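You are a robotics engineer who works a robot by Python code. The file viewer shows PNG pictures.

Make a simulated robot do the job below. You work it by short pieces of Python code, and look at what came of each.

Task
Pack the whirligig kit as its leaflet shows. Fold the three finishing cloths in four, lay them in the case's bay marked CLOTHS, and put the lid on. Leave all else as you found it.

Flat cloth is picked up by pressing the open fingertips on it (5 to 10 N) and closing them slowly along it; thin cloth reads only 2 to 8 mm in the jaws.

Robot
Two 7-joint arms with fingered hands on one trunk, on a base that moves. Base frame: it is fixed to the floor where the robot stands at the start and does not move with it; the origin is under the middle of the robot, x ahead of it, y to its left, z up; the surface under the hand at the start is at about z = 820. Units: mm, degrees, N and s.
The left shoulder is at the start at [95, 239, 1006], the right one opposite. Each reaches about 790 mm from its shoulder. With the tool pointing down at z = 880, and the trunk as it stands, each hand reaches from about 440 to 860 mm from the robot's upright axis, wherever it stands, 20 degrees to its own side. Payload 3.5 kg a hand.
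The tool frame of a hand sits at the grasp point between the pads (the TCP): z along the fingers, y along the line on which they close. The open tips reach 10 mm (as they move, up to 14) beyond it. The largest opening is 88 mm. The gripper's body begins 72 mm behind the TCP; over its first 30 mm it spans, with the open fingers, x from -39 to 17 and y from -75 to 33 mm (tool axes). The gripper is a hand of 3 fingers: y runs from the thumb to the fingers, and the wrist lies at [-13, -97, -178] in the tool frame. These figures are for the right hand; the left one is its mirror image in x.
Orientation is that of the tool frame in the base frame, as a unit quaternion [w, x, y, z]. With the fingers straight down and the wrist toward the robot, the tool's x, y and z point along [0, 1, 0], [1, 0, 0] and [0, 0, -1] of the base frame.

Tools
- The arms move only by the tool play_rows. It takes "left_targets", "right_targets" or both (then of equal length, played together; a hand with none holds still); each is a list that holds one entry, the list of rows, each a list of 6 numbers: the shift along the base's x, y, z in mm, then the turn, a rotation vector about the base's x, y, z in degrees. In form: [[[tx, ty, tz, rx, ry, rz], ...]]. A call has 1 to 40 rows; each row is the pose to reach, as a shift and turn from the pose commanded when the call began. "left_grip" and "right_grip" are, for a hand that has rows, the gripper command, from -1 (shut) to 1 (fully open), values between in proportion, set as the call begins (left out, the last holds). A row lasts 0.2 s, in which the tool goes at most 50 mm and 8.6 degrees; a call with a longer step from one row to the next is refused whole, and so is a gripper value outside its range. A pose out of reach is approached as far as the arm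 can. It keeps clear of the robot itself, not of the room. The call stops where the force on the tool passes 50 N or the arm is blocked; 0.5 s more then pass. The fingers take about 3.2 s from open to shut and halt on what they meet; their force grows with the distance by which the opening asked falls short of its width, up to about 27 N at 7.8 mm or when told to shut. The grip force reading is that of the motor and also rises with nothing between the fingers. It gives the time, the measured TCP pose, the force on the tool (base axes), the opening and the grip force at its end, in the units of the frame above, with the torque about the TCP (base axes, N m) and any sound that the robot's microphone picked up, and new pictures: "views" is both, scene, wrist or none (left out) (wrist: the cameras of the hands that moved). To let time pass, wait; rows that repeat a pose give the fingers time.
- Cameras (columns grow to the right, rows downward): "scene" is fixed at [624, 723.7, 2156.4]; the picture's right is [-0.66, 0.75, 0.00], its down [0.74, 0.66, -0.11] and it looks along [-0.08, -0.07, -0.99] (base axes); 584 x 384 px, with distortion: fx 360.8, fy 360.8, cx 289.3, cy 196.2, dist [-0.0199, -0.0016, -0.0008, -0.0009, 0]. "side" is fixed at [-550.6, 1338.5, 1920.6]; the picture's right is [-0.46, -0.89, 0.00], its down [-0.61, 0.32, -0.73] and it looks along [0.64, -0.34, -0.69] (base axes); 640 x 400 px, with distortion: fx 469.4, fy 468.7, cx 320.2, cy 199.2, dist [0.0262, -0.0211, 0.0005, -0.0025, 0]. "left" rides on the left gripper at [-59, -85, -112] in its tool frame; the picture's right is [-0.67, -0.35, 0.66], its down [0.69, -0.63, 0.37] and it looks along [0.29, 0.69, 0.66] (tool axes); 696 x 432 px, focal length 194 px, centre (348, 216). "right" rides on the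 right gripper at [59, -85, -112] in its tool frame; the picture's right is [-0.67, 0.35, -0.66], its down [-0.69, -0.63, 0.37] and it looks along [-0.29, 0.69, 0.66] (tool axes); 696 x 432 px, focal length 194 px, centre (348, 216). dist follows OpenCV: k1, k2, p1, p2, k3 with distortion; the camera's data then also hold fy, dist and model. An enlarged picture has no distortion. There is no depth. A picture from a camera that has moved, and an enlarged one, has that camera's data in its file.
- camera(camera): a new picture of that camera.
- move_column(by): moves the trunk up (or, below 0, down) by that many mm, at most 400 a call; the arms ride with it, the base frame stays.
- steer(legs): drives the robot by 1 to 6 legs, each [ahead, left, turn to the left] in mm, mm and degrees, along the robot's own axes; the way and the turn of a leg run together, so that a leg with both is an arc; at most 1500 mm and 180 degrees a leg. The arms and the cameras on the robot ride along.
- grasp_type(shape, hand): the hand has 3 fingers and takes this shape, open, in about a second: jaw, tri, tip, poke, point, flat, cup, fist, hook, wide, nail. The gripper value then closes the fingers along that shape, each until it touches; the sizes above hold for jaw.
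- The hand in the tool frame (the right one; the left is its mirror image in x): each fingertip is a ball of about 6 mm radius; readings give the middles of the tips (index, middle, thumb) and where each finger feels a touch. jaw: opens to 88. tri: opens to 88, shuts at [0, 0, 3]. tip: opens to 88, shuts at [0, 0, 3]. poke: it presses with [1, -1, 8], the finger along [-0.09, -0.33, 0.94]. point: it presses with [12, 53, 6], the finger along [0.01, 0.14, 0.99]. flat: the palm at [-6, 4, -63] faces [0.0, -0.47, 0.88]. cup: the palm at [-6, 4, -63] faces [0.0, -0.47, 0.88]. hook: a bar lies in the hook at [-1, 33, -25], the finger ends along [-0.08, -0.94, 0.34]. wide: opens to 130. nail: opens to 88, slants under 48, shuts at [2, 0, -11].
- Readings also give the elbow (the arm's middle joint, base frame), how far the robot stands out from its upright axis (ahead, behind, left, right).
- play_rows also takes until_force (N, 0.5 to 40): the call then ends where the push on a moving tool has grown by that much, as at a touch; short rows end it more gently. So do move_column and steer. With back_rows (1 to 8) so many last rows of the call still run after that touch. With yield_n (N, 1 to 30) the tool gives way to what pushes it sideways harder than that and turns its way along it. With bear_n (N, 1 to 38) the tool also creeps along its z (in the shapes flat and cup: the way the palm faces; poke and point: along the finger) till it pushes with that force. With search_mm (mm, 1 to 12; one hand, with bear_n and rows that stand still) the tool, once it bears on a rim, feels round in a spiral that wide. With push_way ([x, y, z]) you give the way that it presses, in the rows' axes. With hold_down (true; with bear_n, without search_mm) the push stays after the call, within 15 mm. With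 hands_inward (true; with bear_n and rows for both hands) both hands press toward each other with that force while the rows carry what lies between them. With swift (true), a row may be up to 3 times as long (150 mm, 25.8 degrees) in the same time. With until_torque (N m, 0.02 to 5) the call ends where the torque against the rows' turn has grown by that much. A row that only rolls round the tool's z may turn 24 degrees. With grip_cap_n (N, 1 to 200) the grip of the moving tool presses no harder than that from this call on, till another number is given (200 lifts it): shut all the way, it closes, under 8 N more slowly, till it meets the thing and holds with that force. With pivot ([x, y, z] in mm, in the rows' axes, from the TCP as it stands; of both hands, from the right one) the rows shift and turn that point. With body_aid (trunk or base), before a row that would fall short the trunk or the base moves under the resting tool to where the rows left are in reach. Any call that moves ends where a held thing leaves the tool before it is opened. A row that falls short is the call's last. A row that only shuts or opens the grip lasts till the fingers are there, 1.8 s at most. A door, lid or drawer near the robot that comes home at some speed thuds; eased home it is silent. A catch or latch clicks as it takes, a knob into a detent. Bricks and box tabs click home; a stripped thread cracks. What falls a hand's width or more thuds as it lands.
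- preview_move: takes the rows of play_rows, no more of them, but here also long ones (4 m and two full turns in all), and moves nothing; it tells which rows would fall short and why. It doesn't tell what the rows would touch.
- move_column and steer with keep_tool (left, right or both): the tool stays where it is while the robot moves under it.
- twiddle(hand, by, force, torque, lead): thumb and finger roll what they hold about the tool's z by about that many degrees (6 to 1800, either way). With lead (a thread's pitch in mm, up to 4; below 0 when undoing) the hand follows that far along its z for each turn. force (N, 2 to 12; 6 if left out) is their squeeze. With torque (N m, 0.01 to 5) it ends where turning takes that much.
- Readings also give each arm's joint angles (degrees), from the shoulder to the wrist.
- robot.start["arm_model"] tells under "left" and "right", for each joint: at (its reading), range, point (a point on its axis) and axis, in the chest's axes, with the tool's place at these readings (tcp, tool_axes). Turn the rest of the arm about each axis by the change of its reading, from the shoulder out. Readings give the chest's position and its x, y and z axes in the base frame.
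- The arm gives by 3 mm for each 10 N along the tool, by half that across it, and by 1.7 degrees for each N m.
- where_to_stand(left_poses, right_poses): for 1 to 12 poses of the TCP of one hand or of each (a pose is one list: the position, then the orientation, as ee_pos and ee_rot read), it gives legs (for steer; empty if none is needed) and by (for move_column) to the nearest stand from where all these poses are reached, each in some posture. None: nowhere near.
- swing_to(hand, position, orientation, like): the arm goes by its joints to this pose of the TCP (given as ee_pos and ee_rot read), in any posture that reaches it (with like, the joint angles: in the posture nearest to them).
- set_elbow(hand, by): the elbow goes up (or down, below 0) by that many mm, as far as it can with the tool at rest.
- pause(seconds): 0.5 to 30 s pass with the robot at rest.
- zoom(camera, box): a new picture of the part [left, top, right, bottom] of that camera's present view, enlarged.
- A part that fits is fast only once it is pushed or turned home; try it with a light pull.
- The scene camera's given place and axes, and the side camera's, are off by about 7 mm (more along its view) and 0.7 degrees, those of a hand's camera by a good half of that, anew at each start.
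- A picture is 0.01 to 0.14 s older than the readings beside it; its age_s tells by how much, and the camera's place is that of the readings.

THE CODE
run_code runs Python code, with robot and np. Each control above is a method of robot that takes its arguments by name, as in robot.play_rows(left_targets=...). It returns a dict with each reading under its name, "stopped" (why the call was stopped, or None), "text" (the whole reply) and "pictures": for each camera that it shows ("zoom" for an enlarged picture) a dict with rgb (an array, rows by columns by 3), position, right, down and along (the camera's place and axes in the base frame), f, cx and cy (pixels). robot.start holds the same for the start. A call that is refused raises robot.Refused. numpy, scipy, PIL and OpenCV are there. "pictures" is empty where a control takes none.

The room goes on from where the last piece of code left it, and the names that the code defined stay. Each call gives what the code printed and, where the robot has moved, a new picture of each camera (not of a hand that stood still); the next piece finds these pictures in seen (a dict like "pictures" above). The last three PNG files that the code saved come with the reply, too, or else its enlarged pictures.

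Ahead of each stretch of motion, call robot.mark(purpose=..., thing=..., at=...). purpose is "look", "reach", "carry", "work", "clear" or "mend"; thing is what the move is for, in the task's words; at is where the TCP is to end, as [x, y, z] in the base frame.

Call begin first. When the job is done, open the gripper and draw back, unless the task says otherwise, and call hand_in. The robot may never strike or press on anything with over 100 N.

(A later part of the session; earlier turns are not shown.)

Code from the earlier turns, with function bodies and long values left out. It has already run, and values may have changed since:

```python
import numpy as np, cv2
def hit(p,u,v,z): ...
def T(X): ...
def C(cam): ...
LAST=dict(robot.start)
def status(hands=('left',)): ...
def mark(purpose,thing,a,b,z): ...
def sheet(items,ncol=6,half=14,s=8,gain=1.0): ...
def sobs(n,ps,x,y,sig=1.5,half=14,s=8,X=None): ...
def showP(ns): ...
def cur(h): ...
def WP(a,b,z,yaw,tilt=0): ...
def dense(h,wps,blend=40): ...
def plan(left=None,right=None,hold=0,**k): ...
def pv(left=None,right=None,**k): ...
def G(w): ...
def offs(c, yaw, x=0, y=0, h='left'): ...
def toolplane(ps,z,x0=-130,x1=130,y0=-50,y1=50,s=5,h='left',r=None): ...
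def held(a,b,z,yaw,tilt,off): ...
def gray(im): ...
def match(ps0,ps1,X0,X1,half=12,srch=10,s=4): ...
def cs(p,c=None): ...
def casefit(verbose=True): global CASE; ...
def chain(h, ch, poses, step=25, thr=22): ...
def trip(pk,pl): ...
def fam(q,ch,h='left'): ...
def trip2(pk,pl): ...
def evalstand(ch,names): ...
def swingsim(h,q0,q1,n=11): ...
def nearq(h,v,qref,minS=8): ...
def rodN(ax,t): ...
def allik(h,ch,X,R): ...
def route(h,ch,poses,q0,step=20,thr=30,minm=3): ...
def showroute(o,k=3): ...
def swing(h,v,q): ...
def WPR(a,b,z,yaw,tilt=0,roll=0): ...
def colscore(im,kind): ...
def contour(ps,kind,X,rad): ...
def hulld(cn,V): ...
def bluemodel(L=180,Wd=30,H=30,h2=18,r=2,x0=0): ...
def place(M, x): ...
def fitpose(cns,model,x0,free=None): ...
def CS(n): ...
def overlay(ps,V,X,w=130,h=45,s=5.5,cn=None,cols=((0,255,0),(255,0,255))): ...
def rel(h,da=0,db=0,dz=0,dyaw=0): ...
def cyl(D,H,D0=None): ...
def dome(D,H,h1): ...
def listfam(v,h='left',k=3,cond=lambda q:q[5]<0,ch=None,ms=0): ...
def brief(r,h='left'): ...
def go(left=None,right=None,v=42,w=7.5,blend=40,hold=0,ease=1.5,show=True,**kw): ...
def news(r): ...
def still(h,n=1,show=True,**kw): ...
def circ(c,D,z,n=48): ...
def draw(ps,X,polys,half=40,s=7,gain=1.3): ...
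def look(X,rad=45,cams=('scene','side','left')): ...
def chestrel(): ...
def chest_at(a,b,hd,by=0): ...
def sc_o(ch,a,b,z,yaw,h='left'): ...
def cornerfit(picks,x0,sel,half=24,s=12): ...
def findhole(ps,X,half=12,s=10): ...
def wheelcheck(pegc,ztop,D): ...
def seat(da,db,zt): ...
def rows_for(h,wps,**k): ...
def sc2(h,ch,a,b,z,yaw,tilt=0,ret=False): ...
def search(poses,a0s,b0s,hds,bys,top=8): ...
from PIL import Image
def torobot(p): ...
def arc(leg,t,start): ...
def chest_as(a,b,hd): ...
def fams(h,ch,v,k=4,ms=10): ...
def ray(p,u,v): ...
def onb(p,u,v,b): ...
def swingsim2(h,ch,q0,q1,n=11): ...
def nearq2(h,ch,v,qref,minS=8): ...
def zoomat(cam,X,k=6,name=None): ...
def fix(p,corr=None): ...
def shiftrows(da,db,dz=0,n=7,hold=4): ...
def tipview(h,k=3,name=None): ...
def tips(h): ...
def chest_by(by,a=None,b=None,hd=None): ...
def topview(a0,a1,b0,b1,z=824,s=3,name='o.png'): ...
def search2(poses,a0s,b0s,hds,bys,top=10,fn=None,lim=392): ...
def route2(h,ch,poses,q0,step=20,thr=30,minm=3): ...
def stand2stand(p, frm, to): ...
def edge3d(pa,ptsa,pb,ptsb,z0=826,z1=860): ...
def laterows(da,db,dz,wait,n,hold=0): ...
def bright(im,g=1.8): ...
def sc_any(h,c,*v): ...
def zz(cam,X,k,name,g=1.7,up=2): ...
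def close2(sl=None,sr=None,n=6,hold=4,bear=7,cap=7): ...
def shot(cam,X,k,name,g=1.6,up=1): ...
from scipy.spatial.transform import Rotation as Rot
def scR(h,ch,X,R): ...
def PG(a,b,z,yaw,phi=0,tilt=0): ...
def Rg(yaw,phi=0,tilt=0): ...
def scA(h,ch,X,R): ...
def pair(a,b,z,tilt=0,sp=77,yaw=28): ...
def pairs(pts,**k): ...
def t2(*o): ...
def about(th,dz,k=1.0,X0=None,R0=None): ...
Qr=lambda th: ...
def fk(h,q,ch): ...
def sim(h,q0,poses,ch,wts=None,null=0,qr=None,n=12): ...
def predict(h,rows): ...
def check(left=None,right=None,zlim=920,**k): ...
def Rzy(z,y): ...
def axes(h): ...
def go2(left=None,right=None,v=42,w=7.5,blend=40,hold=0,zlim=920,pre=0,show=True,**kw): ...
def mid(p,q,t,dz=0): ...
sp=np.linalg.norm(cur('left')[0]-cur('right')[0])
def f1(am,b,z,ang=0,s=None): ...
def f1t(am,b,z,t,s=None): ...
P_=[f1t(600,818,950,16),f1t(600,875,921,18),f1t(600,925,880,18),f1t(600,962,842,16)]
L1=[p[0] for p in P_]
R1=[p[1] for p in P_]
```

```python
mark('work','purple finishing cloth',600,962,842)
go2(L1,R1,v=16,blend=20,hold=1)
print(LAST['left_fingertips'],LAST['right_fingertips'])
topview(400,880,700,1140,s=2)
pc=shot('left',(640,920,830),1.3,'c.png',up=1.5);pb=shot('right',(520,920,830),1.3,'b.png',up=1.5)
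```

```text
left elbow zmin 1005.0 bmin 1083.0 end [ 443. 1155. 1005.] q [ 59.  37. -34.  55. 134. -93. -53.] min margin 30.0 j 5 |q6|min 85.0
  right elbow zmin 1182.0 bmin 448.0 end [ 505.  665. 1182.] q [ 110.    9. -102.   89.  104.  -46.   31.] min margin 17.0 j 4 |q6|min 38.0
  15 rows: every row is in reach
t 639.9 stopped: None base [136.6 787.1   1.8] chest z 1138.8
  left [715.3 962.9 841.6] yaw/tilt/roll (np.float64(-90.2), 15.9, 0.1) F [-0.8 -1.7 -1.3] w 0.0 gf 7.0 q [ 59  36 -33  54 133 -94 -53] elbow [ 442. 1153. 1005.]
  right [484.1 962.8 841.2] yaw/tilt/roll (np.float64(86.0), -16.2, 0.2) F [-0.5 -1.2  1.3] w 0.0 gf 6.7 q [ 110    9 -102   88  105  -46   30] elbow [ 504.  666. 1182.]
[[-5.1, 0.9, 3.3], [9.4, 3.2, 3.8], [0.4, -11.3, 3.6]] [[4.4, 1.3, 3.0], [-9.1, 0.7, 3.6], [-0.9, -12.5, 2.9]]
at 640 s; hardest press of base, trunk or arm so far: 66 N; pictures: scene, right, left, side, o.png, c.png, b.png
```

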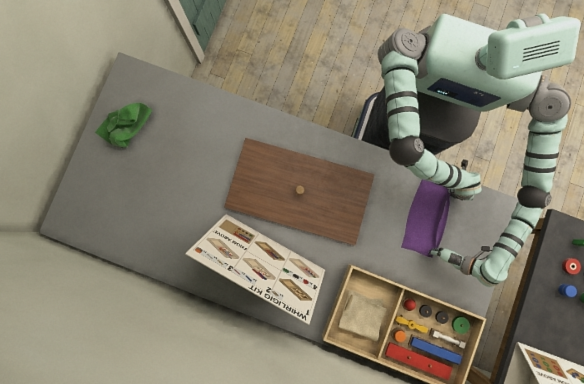

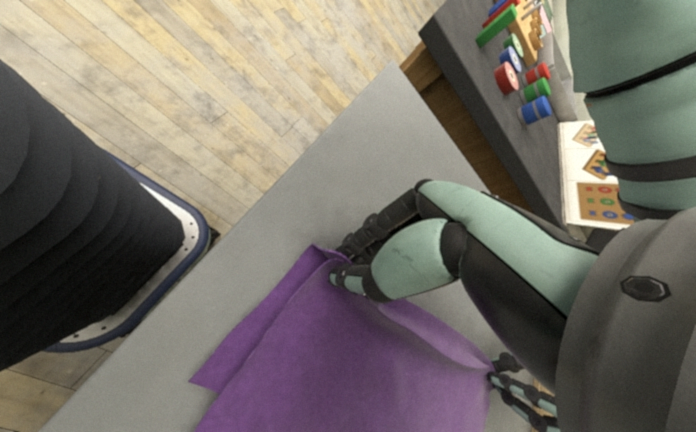

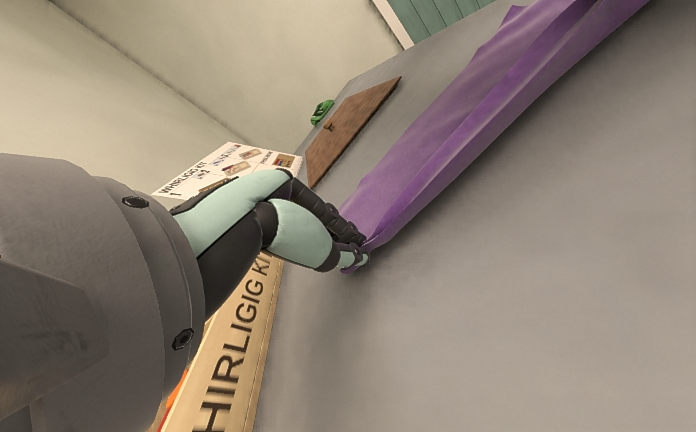

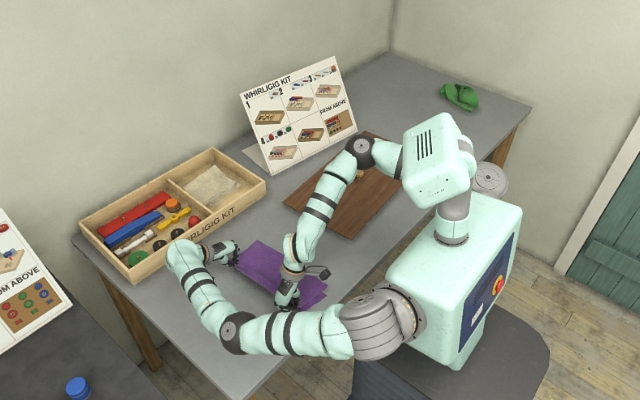

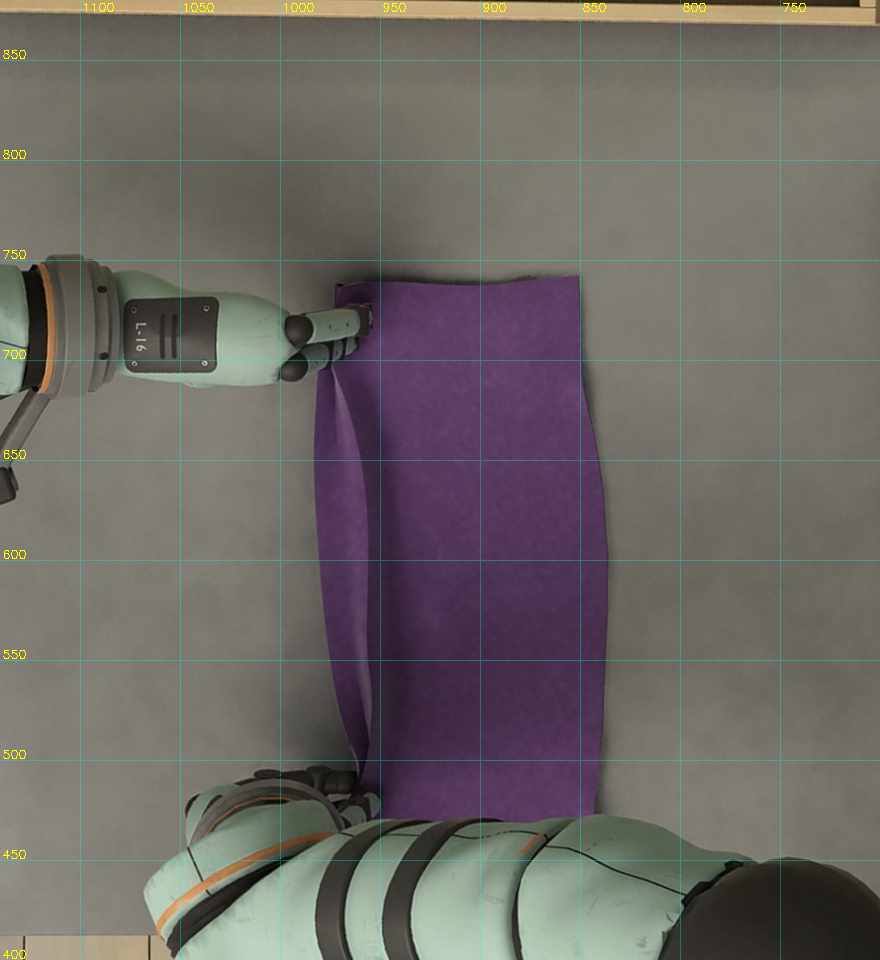

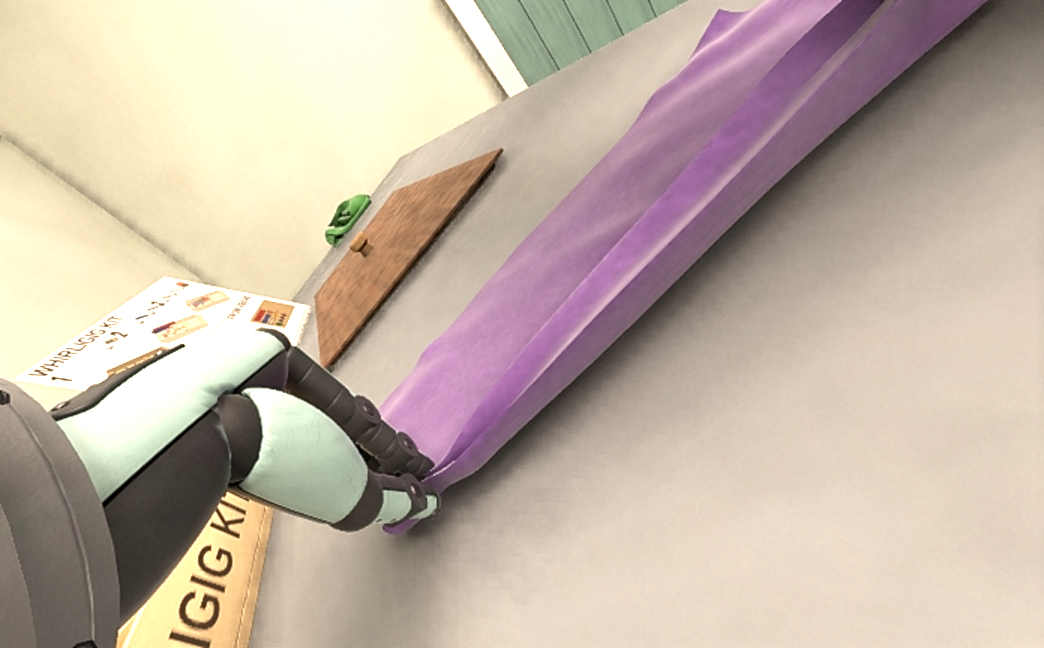

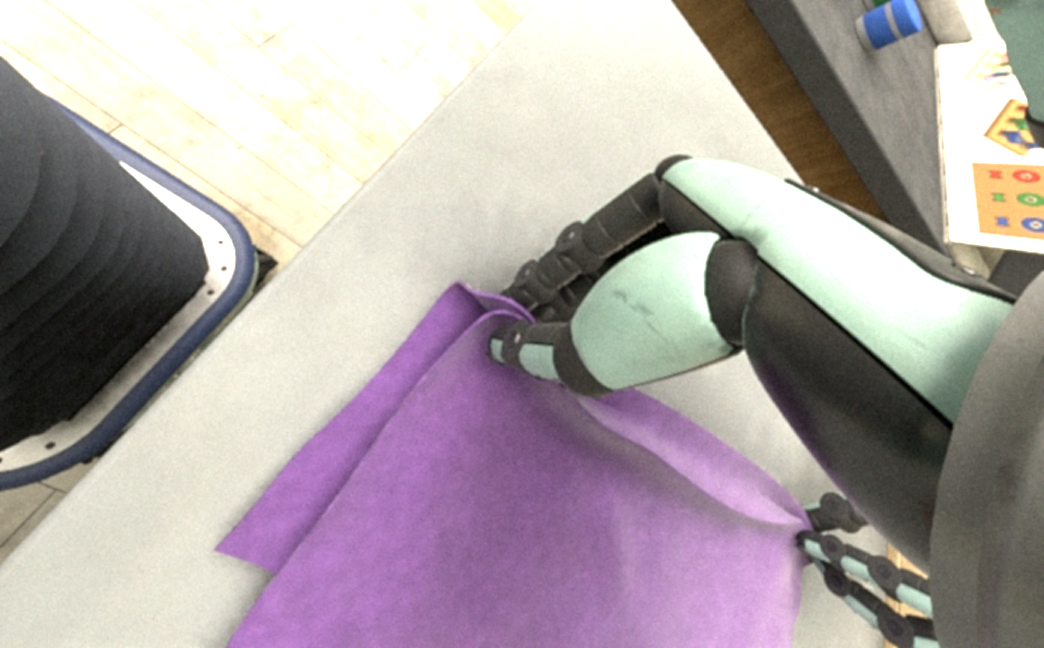

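```python
mark('clear','purple finishing cloth',600,975,885)
L1=[WP(715,975,846,-90,14),WP(713,982,885,-85,8)]; R1=[WP(484,973,846,86,-12),WP(486,972,885,80,-4)]
go2(L1,R1,v=14,blend=8,pre=1,left_grip=G(50),right_grip=G(50))
topview(400,880,700,1140,s=2)
pc=shot('left',(640,920,830),1.1,'c.png',up=1.5);pb=shot('right',(520,900,830),1.1,'b.png',up=1.5)
```

```text
left elbow zmin 1005.0 bmin 1154.0 end [ 438. 1184. 1030.] q [ 61.  44. -36.  67. 128. -92. -38.] min margin 31.0 j 5 |q6|min 92.0
  right elbow zmin 1181.0 bmin 635.0 end [ 511.  635. 1209.] q [ 113.   16. -101.   99.   84.  -37.   50.] min margin 32.0 j 2 |q6|min 37.0
  6 rows: every row is in reach
t 643.2 stopped: None base [136.6 787.1   1.8] chest z 1138.9
  left [712.  982.2 884.9] yaw/tilt/roll (np.float64(-85.3), 8.2, -0.0) F [ 0.2 -1.2  0.1] w 48.7 gf 0.1 q [ 61  44 -37  67 129 -90 -39] elbow [ 436. 1186. 1033.]
  right [485.7 971.7 885.3] yaw/tilt/roll (np.float64(79.7), -3.9, -0.3) F [-1.2 -0.7  1. ] w 49.3 gf 0.0 q [ 113   16 -102  100   83  -36   52] elbow [ 508.  637. 1213.]
at 643 s; hardest press of base, trunk or arm so far: 66 N; pictures: scene, right, left, side, o.png, c.png, b.png
```

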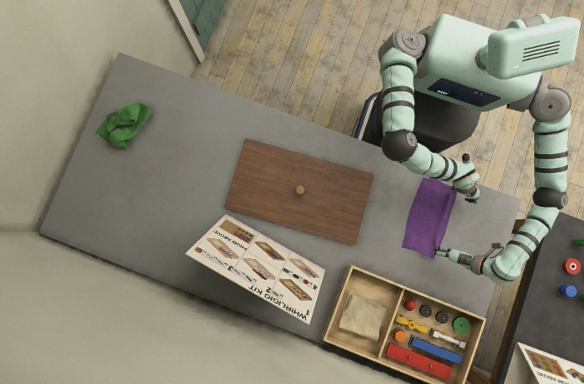

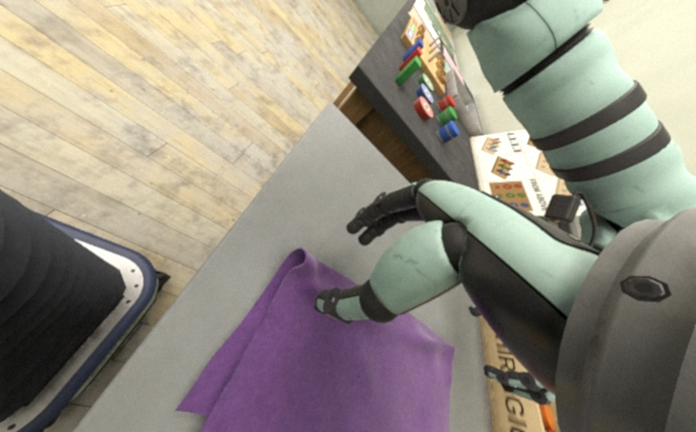

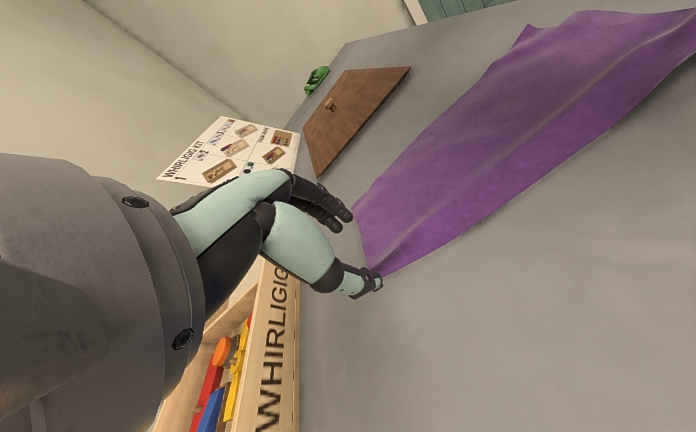

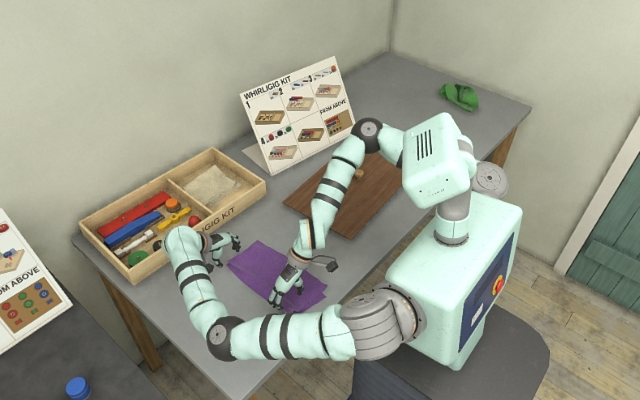

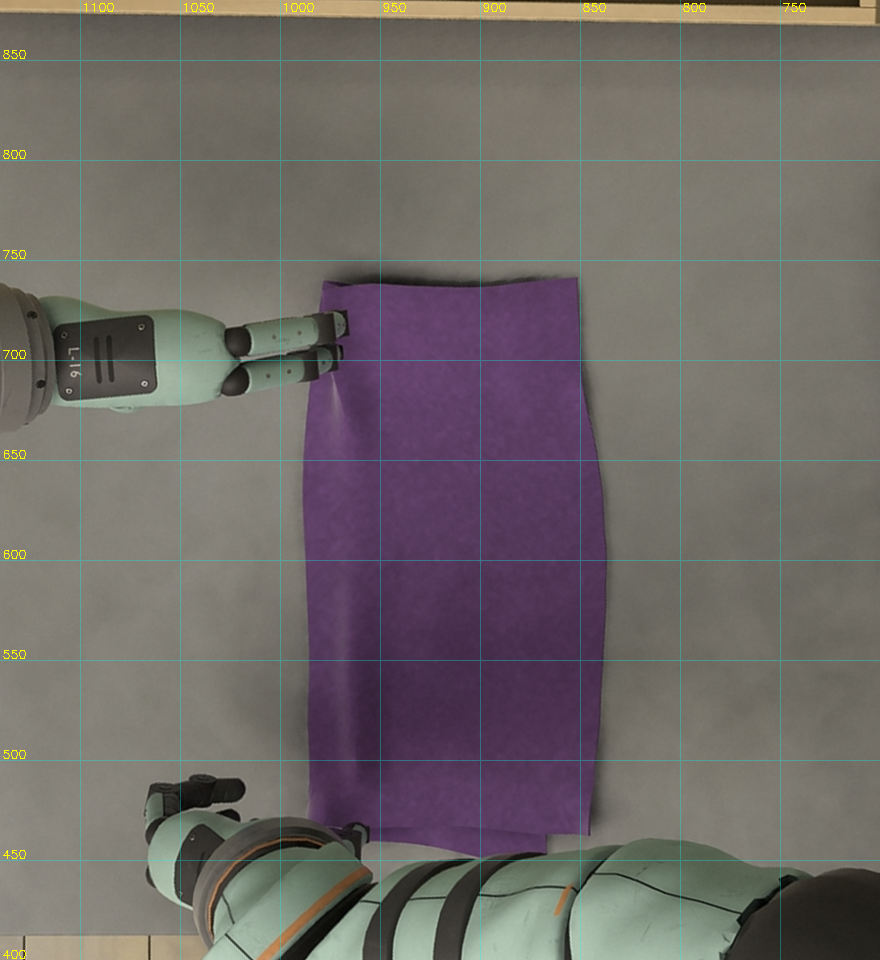

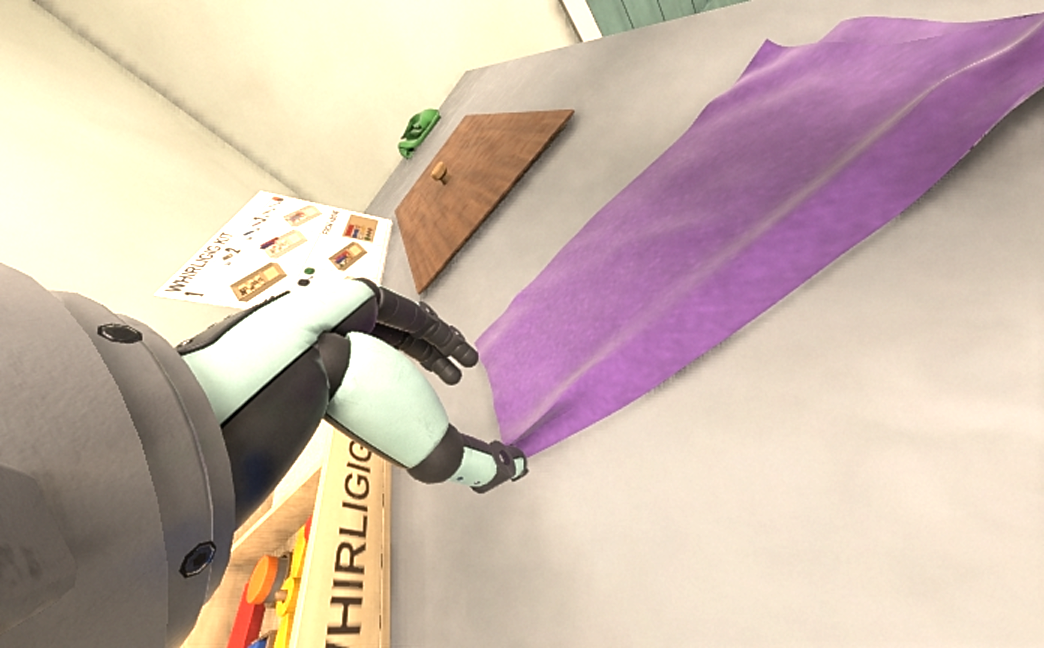

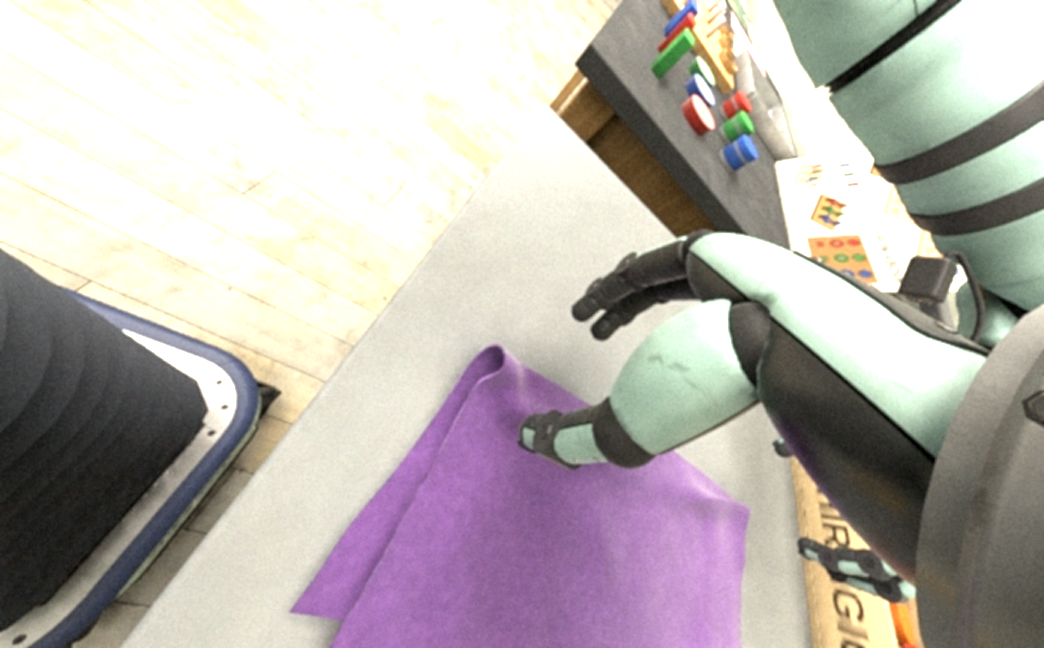

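```python
import inspect
status(('left','right'))
topview(400,900,700,1100,s=2,name='o.png')
p=robot.camera(camera='scene')['pictures']['scene']; Image.fromarray(cv2.resize(p['rgb'],None,fx=2,fy=2,interpolation=cv2.INTER_CUBIC)).save('s.png')
p=shot('side',(600,900,830),4,'sd.png',g=1.3)
```

```text
t 643.2 stopped: None base [136.6 787.1   1.8] chest z 1138.9
  left [712.  982.2 884.9] yaw/tilt/roll (np.float64(-85.3), 8.2, -0.0) F [ 0.2 -1.2  0.1] w 48.7 gf 0.1 q [ 61  44 -37  67 129 -90 -39] elbow [ 436. 1186. 1033.]
  right [485.7 971.7 885.3] yaw/tilt/roll (np.float64(79.7), -3.9, -0.3) F [-1.2 -0.7  1. ] w 49.3 gf 0.0 q [ 113   16 -102  100   83  -36   52] elbow [ 508.  637. 1213.]
at 643 s; hardest press of base, trunk or arm so far: 66 N; pictures: o.png, s.png, sd.png
```

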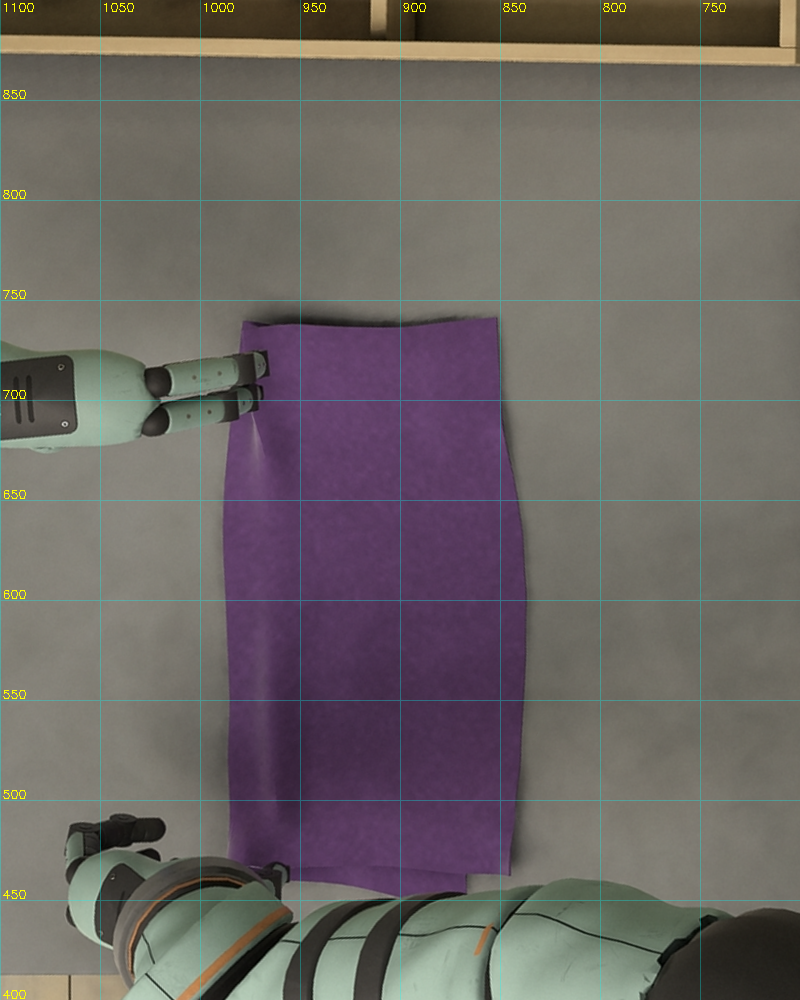

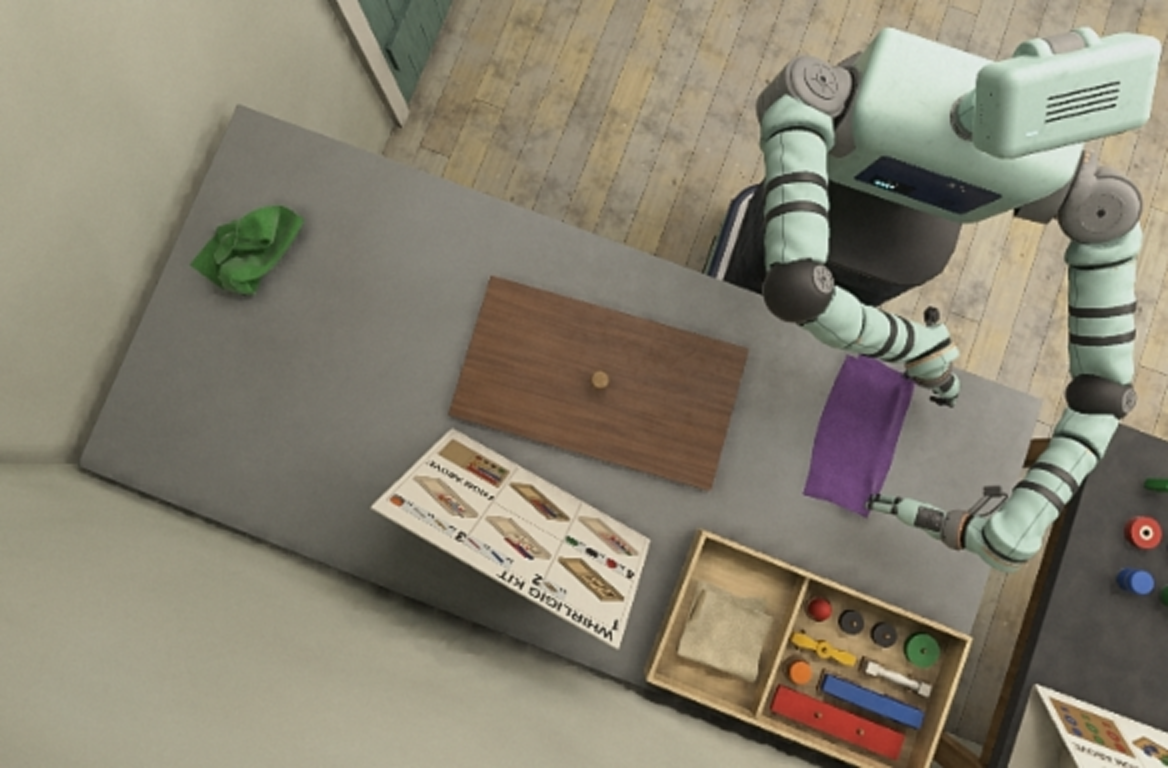

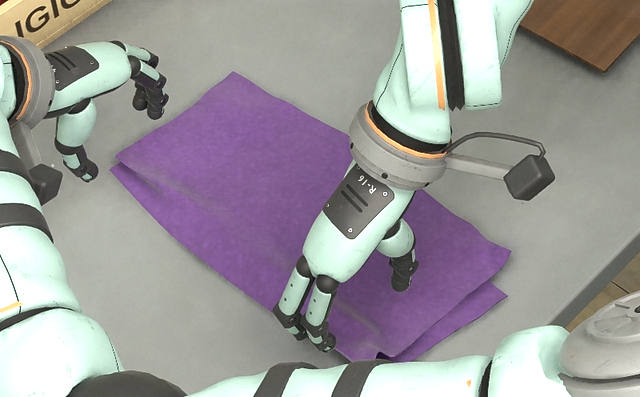

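```python
def pr2(a,b,z,tilt=0,sp=86,yaw=12,phi=12):
    return PG(a,b+sp/2,z,-yaw,-phi,tilt),PG(a,b-sp/2,z,yaw,phi,tilt)
def prs2(pts,**k):
    P_=[pr2(*p,**k) for p in pts]; return [p[0] for p in P_],[p[1] for p in P_]
def camspots(L,Rr):
    return T(L[0]+L[1].apply([-59,-85,-112])),T(Rr[0]+Rr[1].apply([59,-85,-112]))
L,Rr=pr2(598,927,850)
print(camspots(L,Rr))
for h,(X,R),s in (('left',L,-1),('right',Rr,1)):
    print(h,[T(X+R.apply([s*t[0],t[1],t[2]])) for t in ([5,37,3],[-9,37,3],[0,-37,2],[-13,-97,-178])])
Lw=[PG(660,985,885,-50,-5,4),pr2(598,927,870)[0],pr2(598,927,850)[0]]
Rw=[PG(545,905,885,45,5,-2),pr2(598,927,870)[1],pr2(598,927,850)[1]]
print(check(Lw,Rw,v=42,w=7.5,blend=30,ease=1.5))
a=plan(Lw,Rw,v=42,w=7.5,blend=30,ease=1.5)
XL,RL=cur('left'); XR,RR=cur('right')
for rl,rr in zip(a['left_targets'][0],a['right_targets'][0]):
    l=(XL+rl[:3],Rot.from_rotvec(np.radians(rl[3:]))*RL); r=(XR+rr[:3],Rot.from_rotvec(np.radians(rr[3:]))*RR)
    c=camspots(l,r); print(T(l[0]).round(),T(r[0]).round(),round(np.linalg.norm(c[0]-c[1])))
```

```text
(array([507.7, 954. , 971.8]), array([507.7, 900. , 971.8]))
left [array([633. , 956.9, 848.1]), array([635.9, 970.3, 845.2]), array([561.7, 977.3, 848. ]), array([ 513.5, 1038.8, 1021.4])]
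right [array([633. , 897.1, 848.1]), array([635.9, 883.7, 845.2]), array([561.7, 876.7, 848. ]), array([ 513.5,  815.2, 1021.4])]
  left elbow zmin 1016.0 bmin 1190.0 end [ 342. 1268. 1016.] q [ 41.  61. -43. 123.  64. -73.  76.] min margin 20.0 j 4 |q6|min 62.0
  right elbow zmin 1156.0 bmin 558.0 end [ 526.  560. 1156.] q [ 100.   27. -101.  104.   60.  -69.  134.] min margin 35.0 j 4 |q6|min 36.0
  12 rows: every row is in reach
True
[709. 982. 885.] [489. 967. 885.] 281
[698. 983. 885.] [501. 955. 885.] 259
[688. 984. 885.] [512. 942. 885.] 237
[677. 984. 885.] [523. 930. 885.] 215
[666. 984. 884.] [534. 918. 885.] 193
[655. 983. 883.] [545. 909. 883.] 169
[644. 981. 881.] [556. 902. 881.] 145
[633. 978. 878.] [567. 897. 879.] 120
[621. 976. 876.] [577. 892. 876.] 95
[610. 973. 873.] [588. 888. 873.] 73
[598. 970. 863.] [598. 884. 863.] 54
[598. 970. 850.] [598. 884. 850.] 54
at 643 s; hardest press of base, trunk or arm so far: 66 N; pictures: scene, side
```

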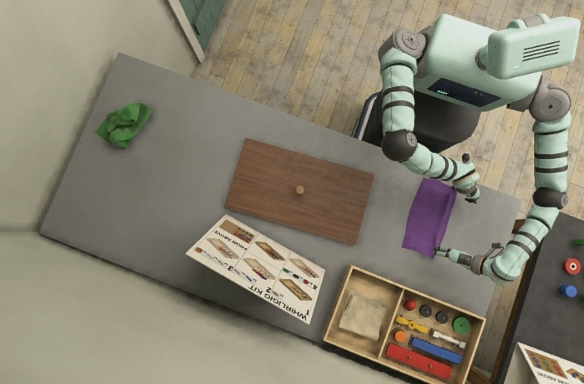

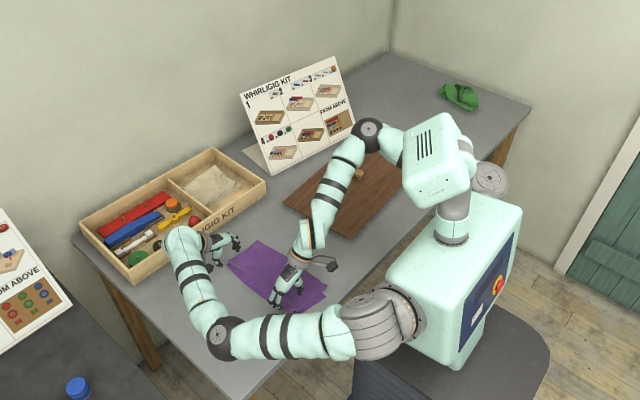

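```python
mark('reach','purple finishing cloth',598,927,834)
Lw=[PG(660,985,885,-50,-5,4),pr2(598,926,870)[0],pr2(598,926,848)[0]]
Rw=[PG(545,905,885,45,5,-2),pr2(598,926,870)[1],pr2(598,926,848)[1]]
r=go2(Lw,Rw,blend=30,left_grip=G(62),right_grip=G(62))
print(tips('left'),tips('right'))
p=shot('left',(598,930,825),2,'l.png',g=1.4); p=shot('right',(598,900,825),2,'r.png',g=1.4)
topview(400,900,700,1100,s=2,name='o.png')
```

```text
left elbow zmin 1014.0 bmin 1190.0 end [ 342. 1267. 1014.] q [ 41.  61. -43. 123.  64. -73.  76.] min margin 20.0 j 4 |q6|min 62.0
  right elbow zmin 1155.0 bmin 557.0 end [ 526.  559. 1155.] q [  99.   27. -101.  104.   60.  -69.  134.] min margin 35.0 j 4 |q6|min 36.0
  12 rows: every row is in reach
t 646.1 stopped: None base [136.6 787.1   1.8] chest z 1139.1
  left [598.1 968.9 848.2] yaw/tilt/roll (np.float64(-11.8), -0.6, -12.1) F [-0.9 -1.7 -1.9] w 59.9 gf 0.1 q [ 41  61 -44 122  64 -73  76] elbow [ 341. 1267. 1016.]
  right [598.6 882.5 847.8] yaw/tilt/roll (np.float64(11.9), -0.0, 11.9) F [-1.5  1.   0.6] w 62.7 gf 0.0 q [  99   27 -100  104   60  -69  133] elbow [ 524.  559. 1154.]
[[633.  956.2 845.6]
 [635.2 969.5 842.5]
 [561.2 975.9 846.9]] [[633.5 896.1 845.8]
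 [635.8 881.6 842.1]
 [561.2 874.9 844.8]]
at 646 s; hardest press of base, trunk or arm so far: 66 N; pictures: scene, right, left, side, l.png, r.png, o.png
```

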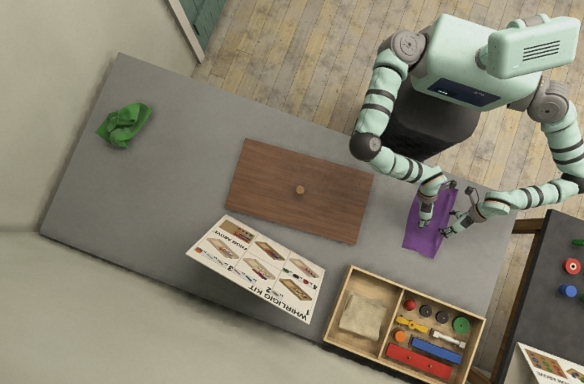

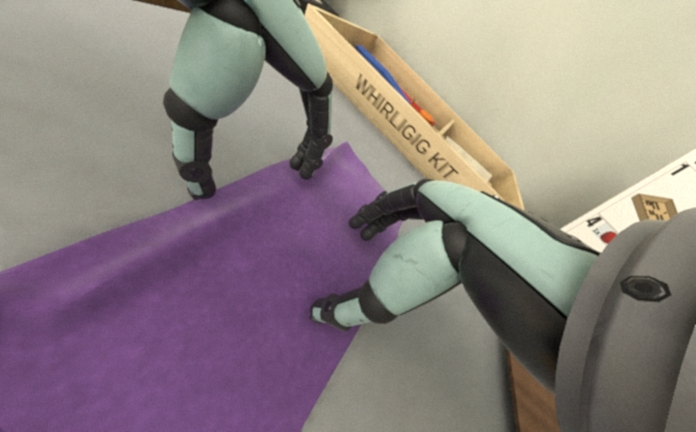

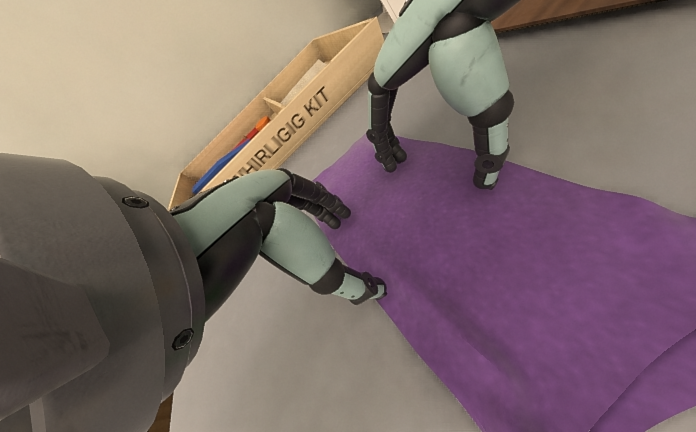

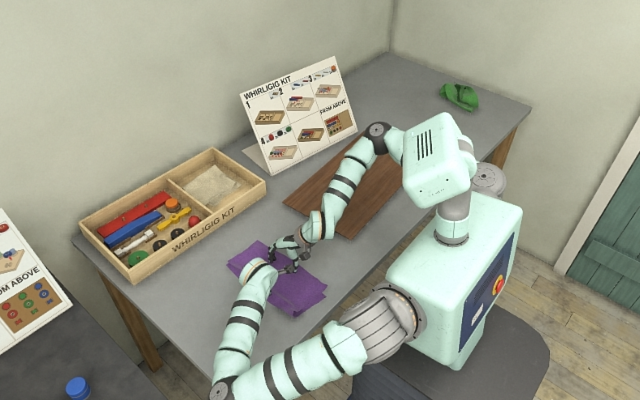

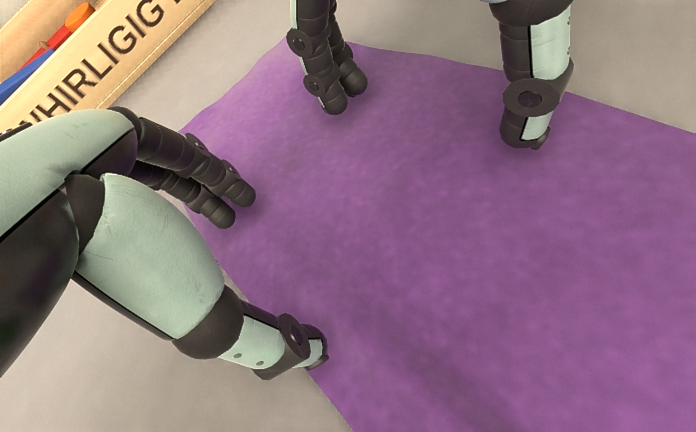

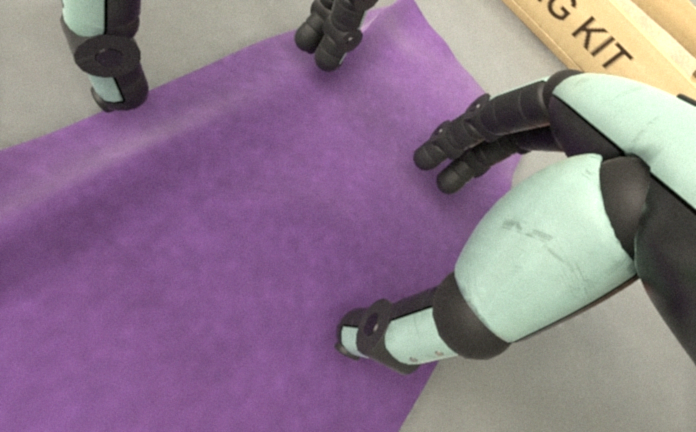

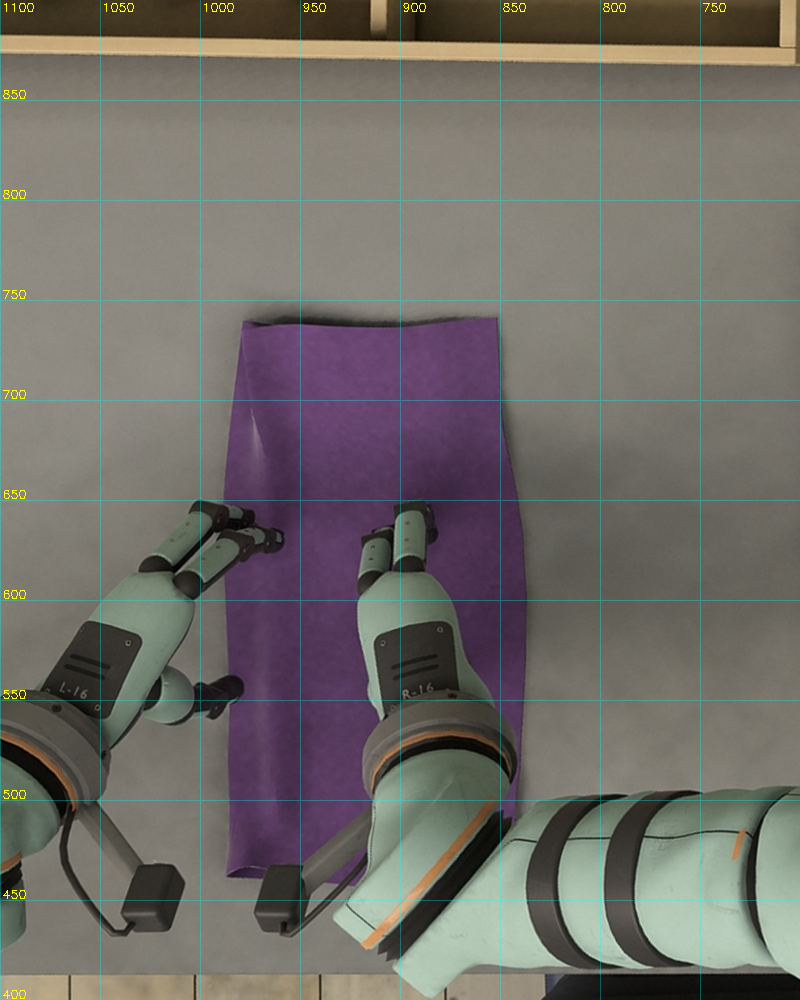

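```python
mark('work','purple finishing cloth',598,924,830)
L,Rr=pr2(598,924,834,sp=85)
r=go2([L],[Rr],v=10)
r=still(['left','right'],3,bear_n=9)
print(tips('left'),tips('right'))
r=close2((0,0),(0,0),n=6,hold=8,bear=9,cap=9)
p=shot('left',(598,900,835),2.5,'l.png',g=1.4); p=shot('right',(598,940,835),2.5,'r.png',g=1.4)
topview(400,900,700,1100,s=2,name='o.png')
```

```text
left elbow zmin 1006.0 bmin 1264.0 end [ 339. 1264. 1006.] q [ 40.  59. -44. 121.  61. -71.  75.] min margin 22.0 j 4 |q6|min 71.0
  right elbow zmin 1142.0 bmin 558.0 end [ 525.  558. 1142.] q [  97.   26. -101.  103.   58.  -68.  134.] min margin 38.0 j 7 |q6|min 68.0
  3 rows: every row is in reach
t 647.0 stopped: None base [136.6 787.1   1.8] chest z 1139.1
  left [597.7 966.7 833.9] yaw/tilt/roll (np.float64(-11.9), -0.1, -11.9) F [-0.3 -2.  -1.9] w 59.9 gf 0.0 q [ 40  59 -44 121  61 -71  76] elbow [ 339. 1264. 1006.]
  right [597.7 882.  834.2] yaw/tilt/roll (np.float64(11.9), -0.0, 11.9) F [-1.5  0.1  1.9] w 62.4 gf 0.0 q [  97   26 -101  103   58  -68  134] elbow [ 524.  559. 1142.]
t 648.2 stopped: None base [136.6 787.1   1.8] chest z 1139.3
  left [598.2 965.8 831.2] yaw/tilt/roll (np.float64(-11.8), 1.1, -11.6) F [0.8 0.5 8. ] w 59.4 gf 0.0 q [ 39  58 -44 121  58 -70  75] elbow [ 336. 1263. 1002.]
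  right [596.8 882.2 832.8] yaw/tilt/roll (np.float64(11.9), 0.5, 11.8) F [-0.8 -1.1  7.2] w 63.0 gf 0.0 q [  96   26 -101  103   57  -69  134] elbow [ 524.  560. 1140.]
  >> {'hardest press of base, trunk or arm so far': '66 N'}
[[633.2 953.1 829.6]
 [636.1 966.7 828.5]
 [561.4 972.9 828.8]] [[631.7 895.8 831.2]
 [634.8 881.4 828. ]
 [559.4 874.6 829.4]]
t 654.3 stopped: None base [136.6 787.1   1.8] chest z 1139.2
  left [597.4 963.5 831.5] yaw/tilt/roll (np.float64(-11.9), 0.6, -11.9) F [ 1.3 -5.1  9.7] w 5.3 gf 8.4 q [ 39  58 -45 121  59 -71  75] elbow [ 338. 1262. 1002.]
  right [596.2 884.3 832.2] yaw/tilt/roll (np.float64(12.0), 0.3, 12.4) F [-1.1  5.  10.1] w 7.0 gf 8.8 q [  96   26 -101  102   57  -68  134] elbow [ 524.  560. 1138.]
  >> {'hardest press of base, trunk or arm so far': '66 N'}
left tips [[-4.4, 1.8, 3.2], [8.8, 11.4, 2.3], [-0.1, -12.5, 3.6]]
right tips [[3.7, 2.3, 3.3], [-8.4, 16.0, 2.2], [-2.3, -9.9, 2.0]]
at 654 s; hardest press of base, trunk or arm so far: 66 N; pictures: scene, right, left, side, l.png, r.png, o.png
```

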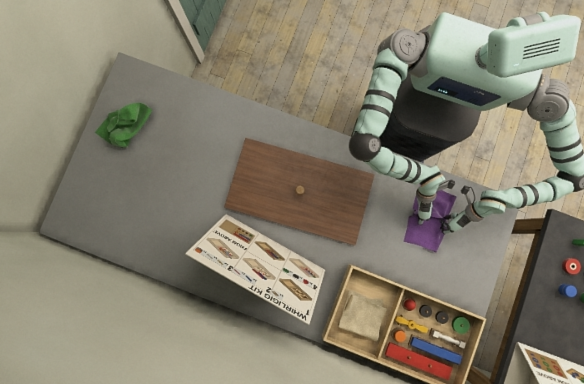

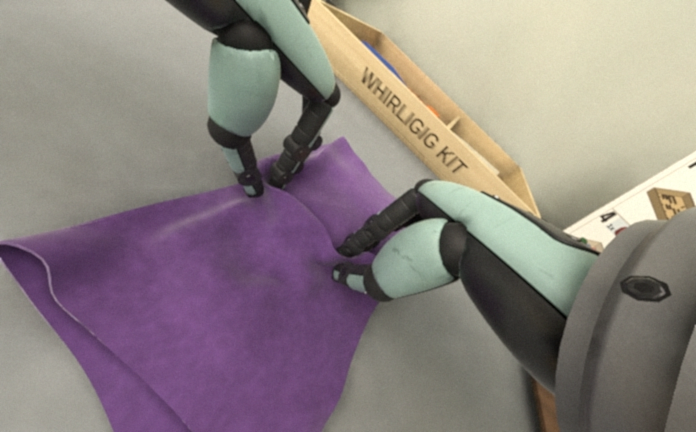

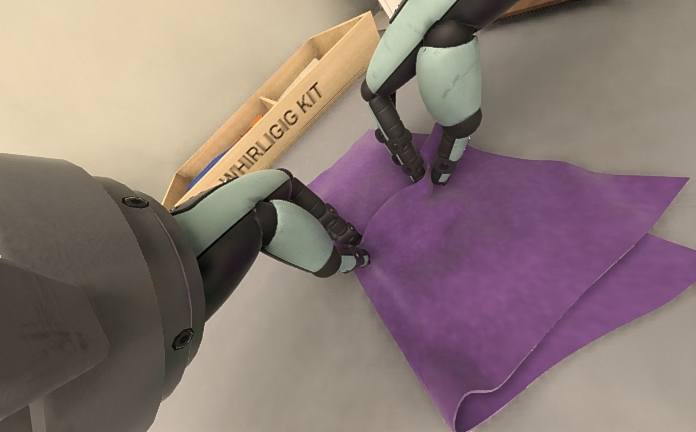

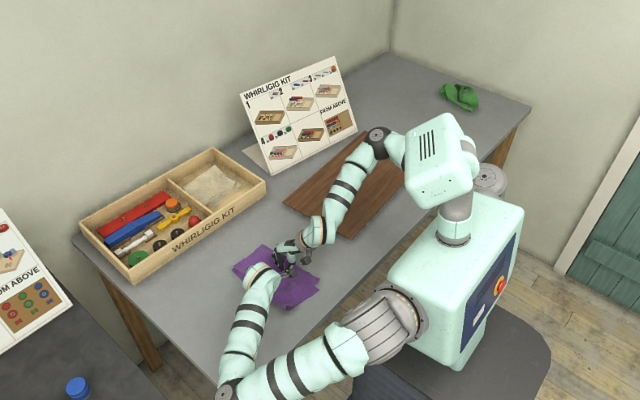

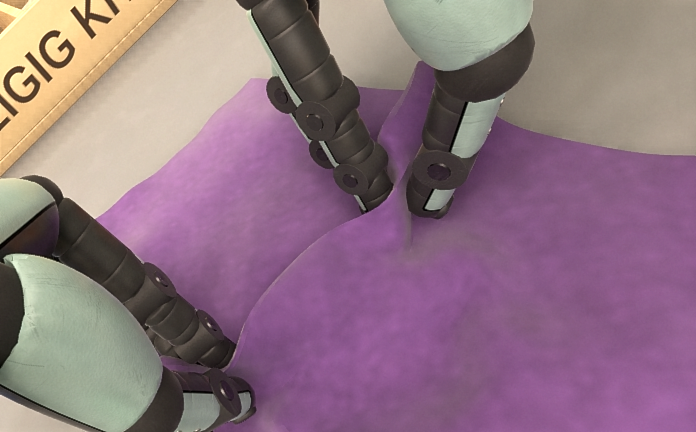

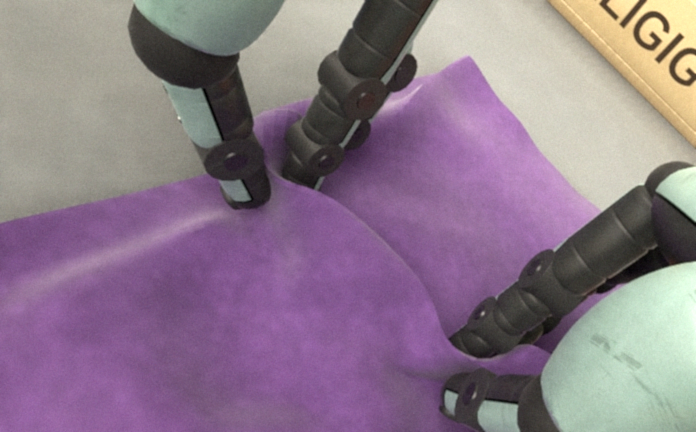

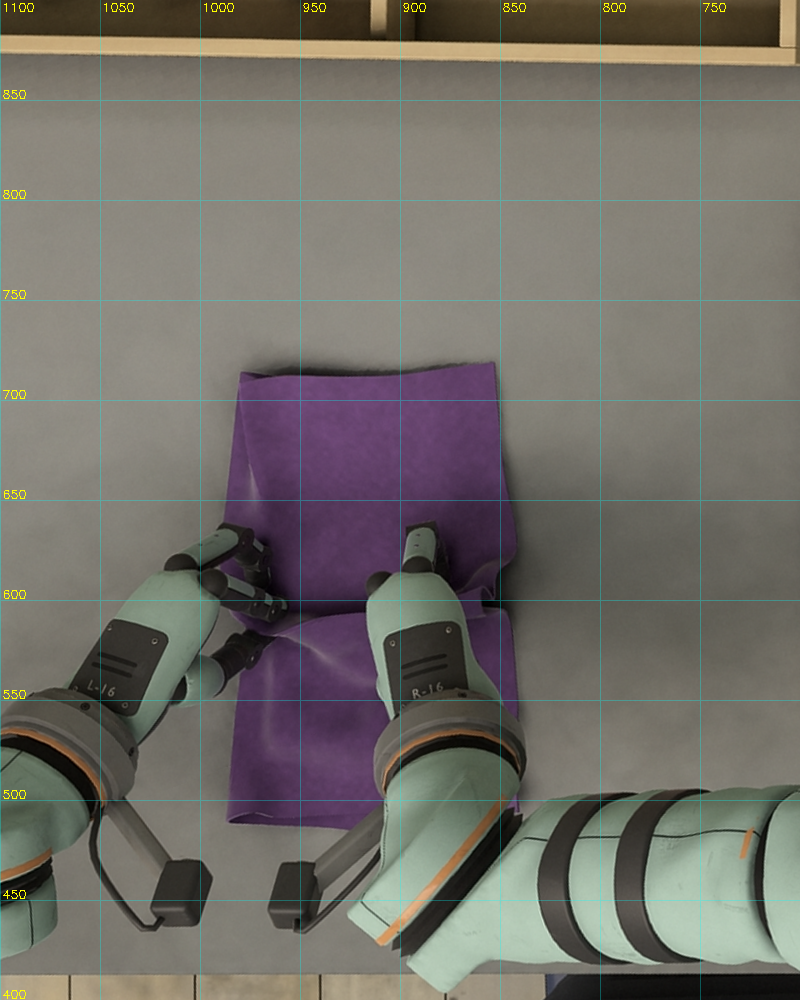

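```python
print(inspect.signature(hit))
pl=fix(C('left'))
for (u,v) in [(690,178),(648,232),(696,282),(600,322),(520,385),(696,254)]:
    print((u,v),T(hit(pl,u,v,822)),T(hit(pl,u,v,828)))
p=shot('side',(598,900,830),6,'sd.png',g=1.4,up=2)
p=shot('scene',(598,860,830),6,'s.png',g=1.4,up=2)
p=shot('left',(598,875,835),5,'l.png',g=1.5)
```

```text
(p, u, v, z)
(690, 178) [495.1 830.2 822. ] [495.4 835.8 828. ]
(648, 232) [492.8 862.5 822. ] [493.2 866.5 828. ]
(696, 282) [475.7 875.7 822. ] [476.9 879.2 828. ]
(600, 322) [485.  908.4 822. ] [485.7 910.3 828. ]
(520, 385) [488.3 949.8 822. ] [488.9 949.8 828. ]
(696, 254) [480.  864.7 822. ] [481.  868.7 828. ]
at 654 s; hardest press of base, trunk or arm so far: 66 N; pictures: sd.png, s.png, l.png
```

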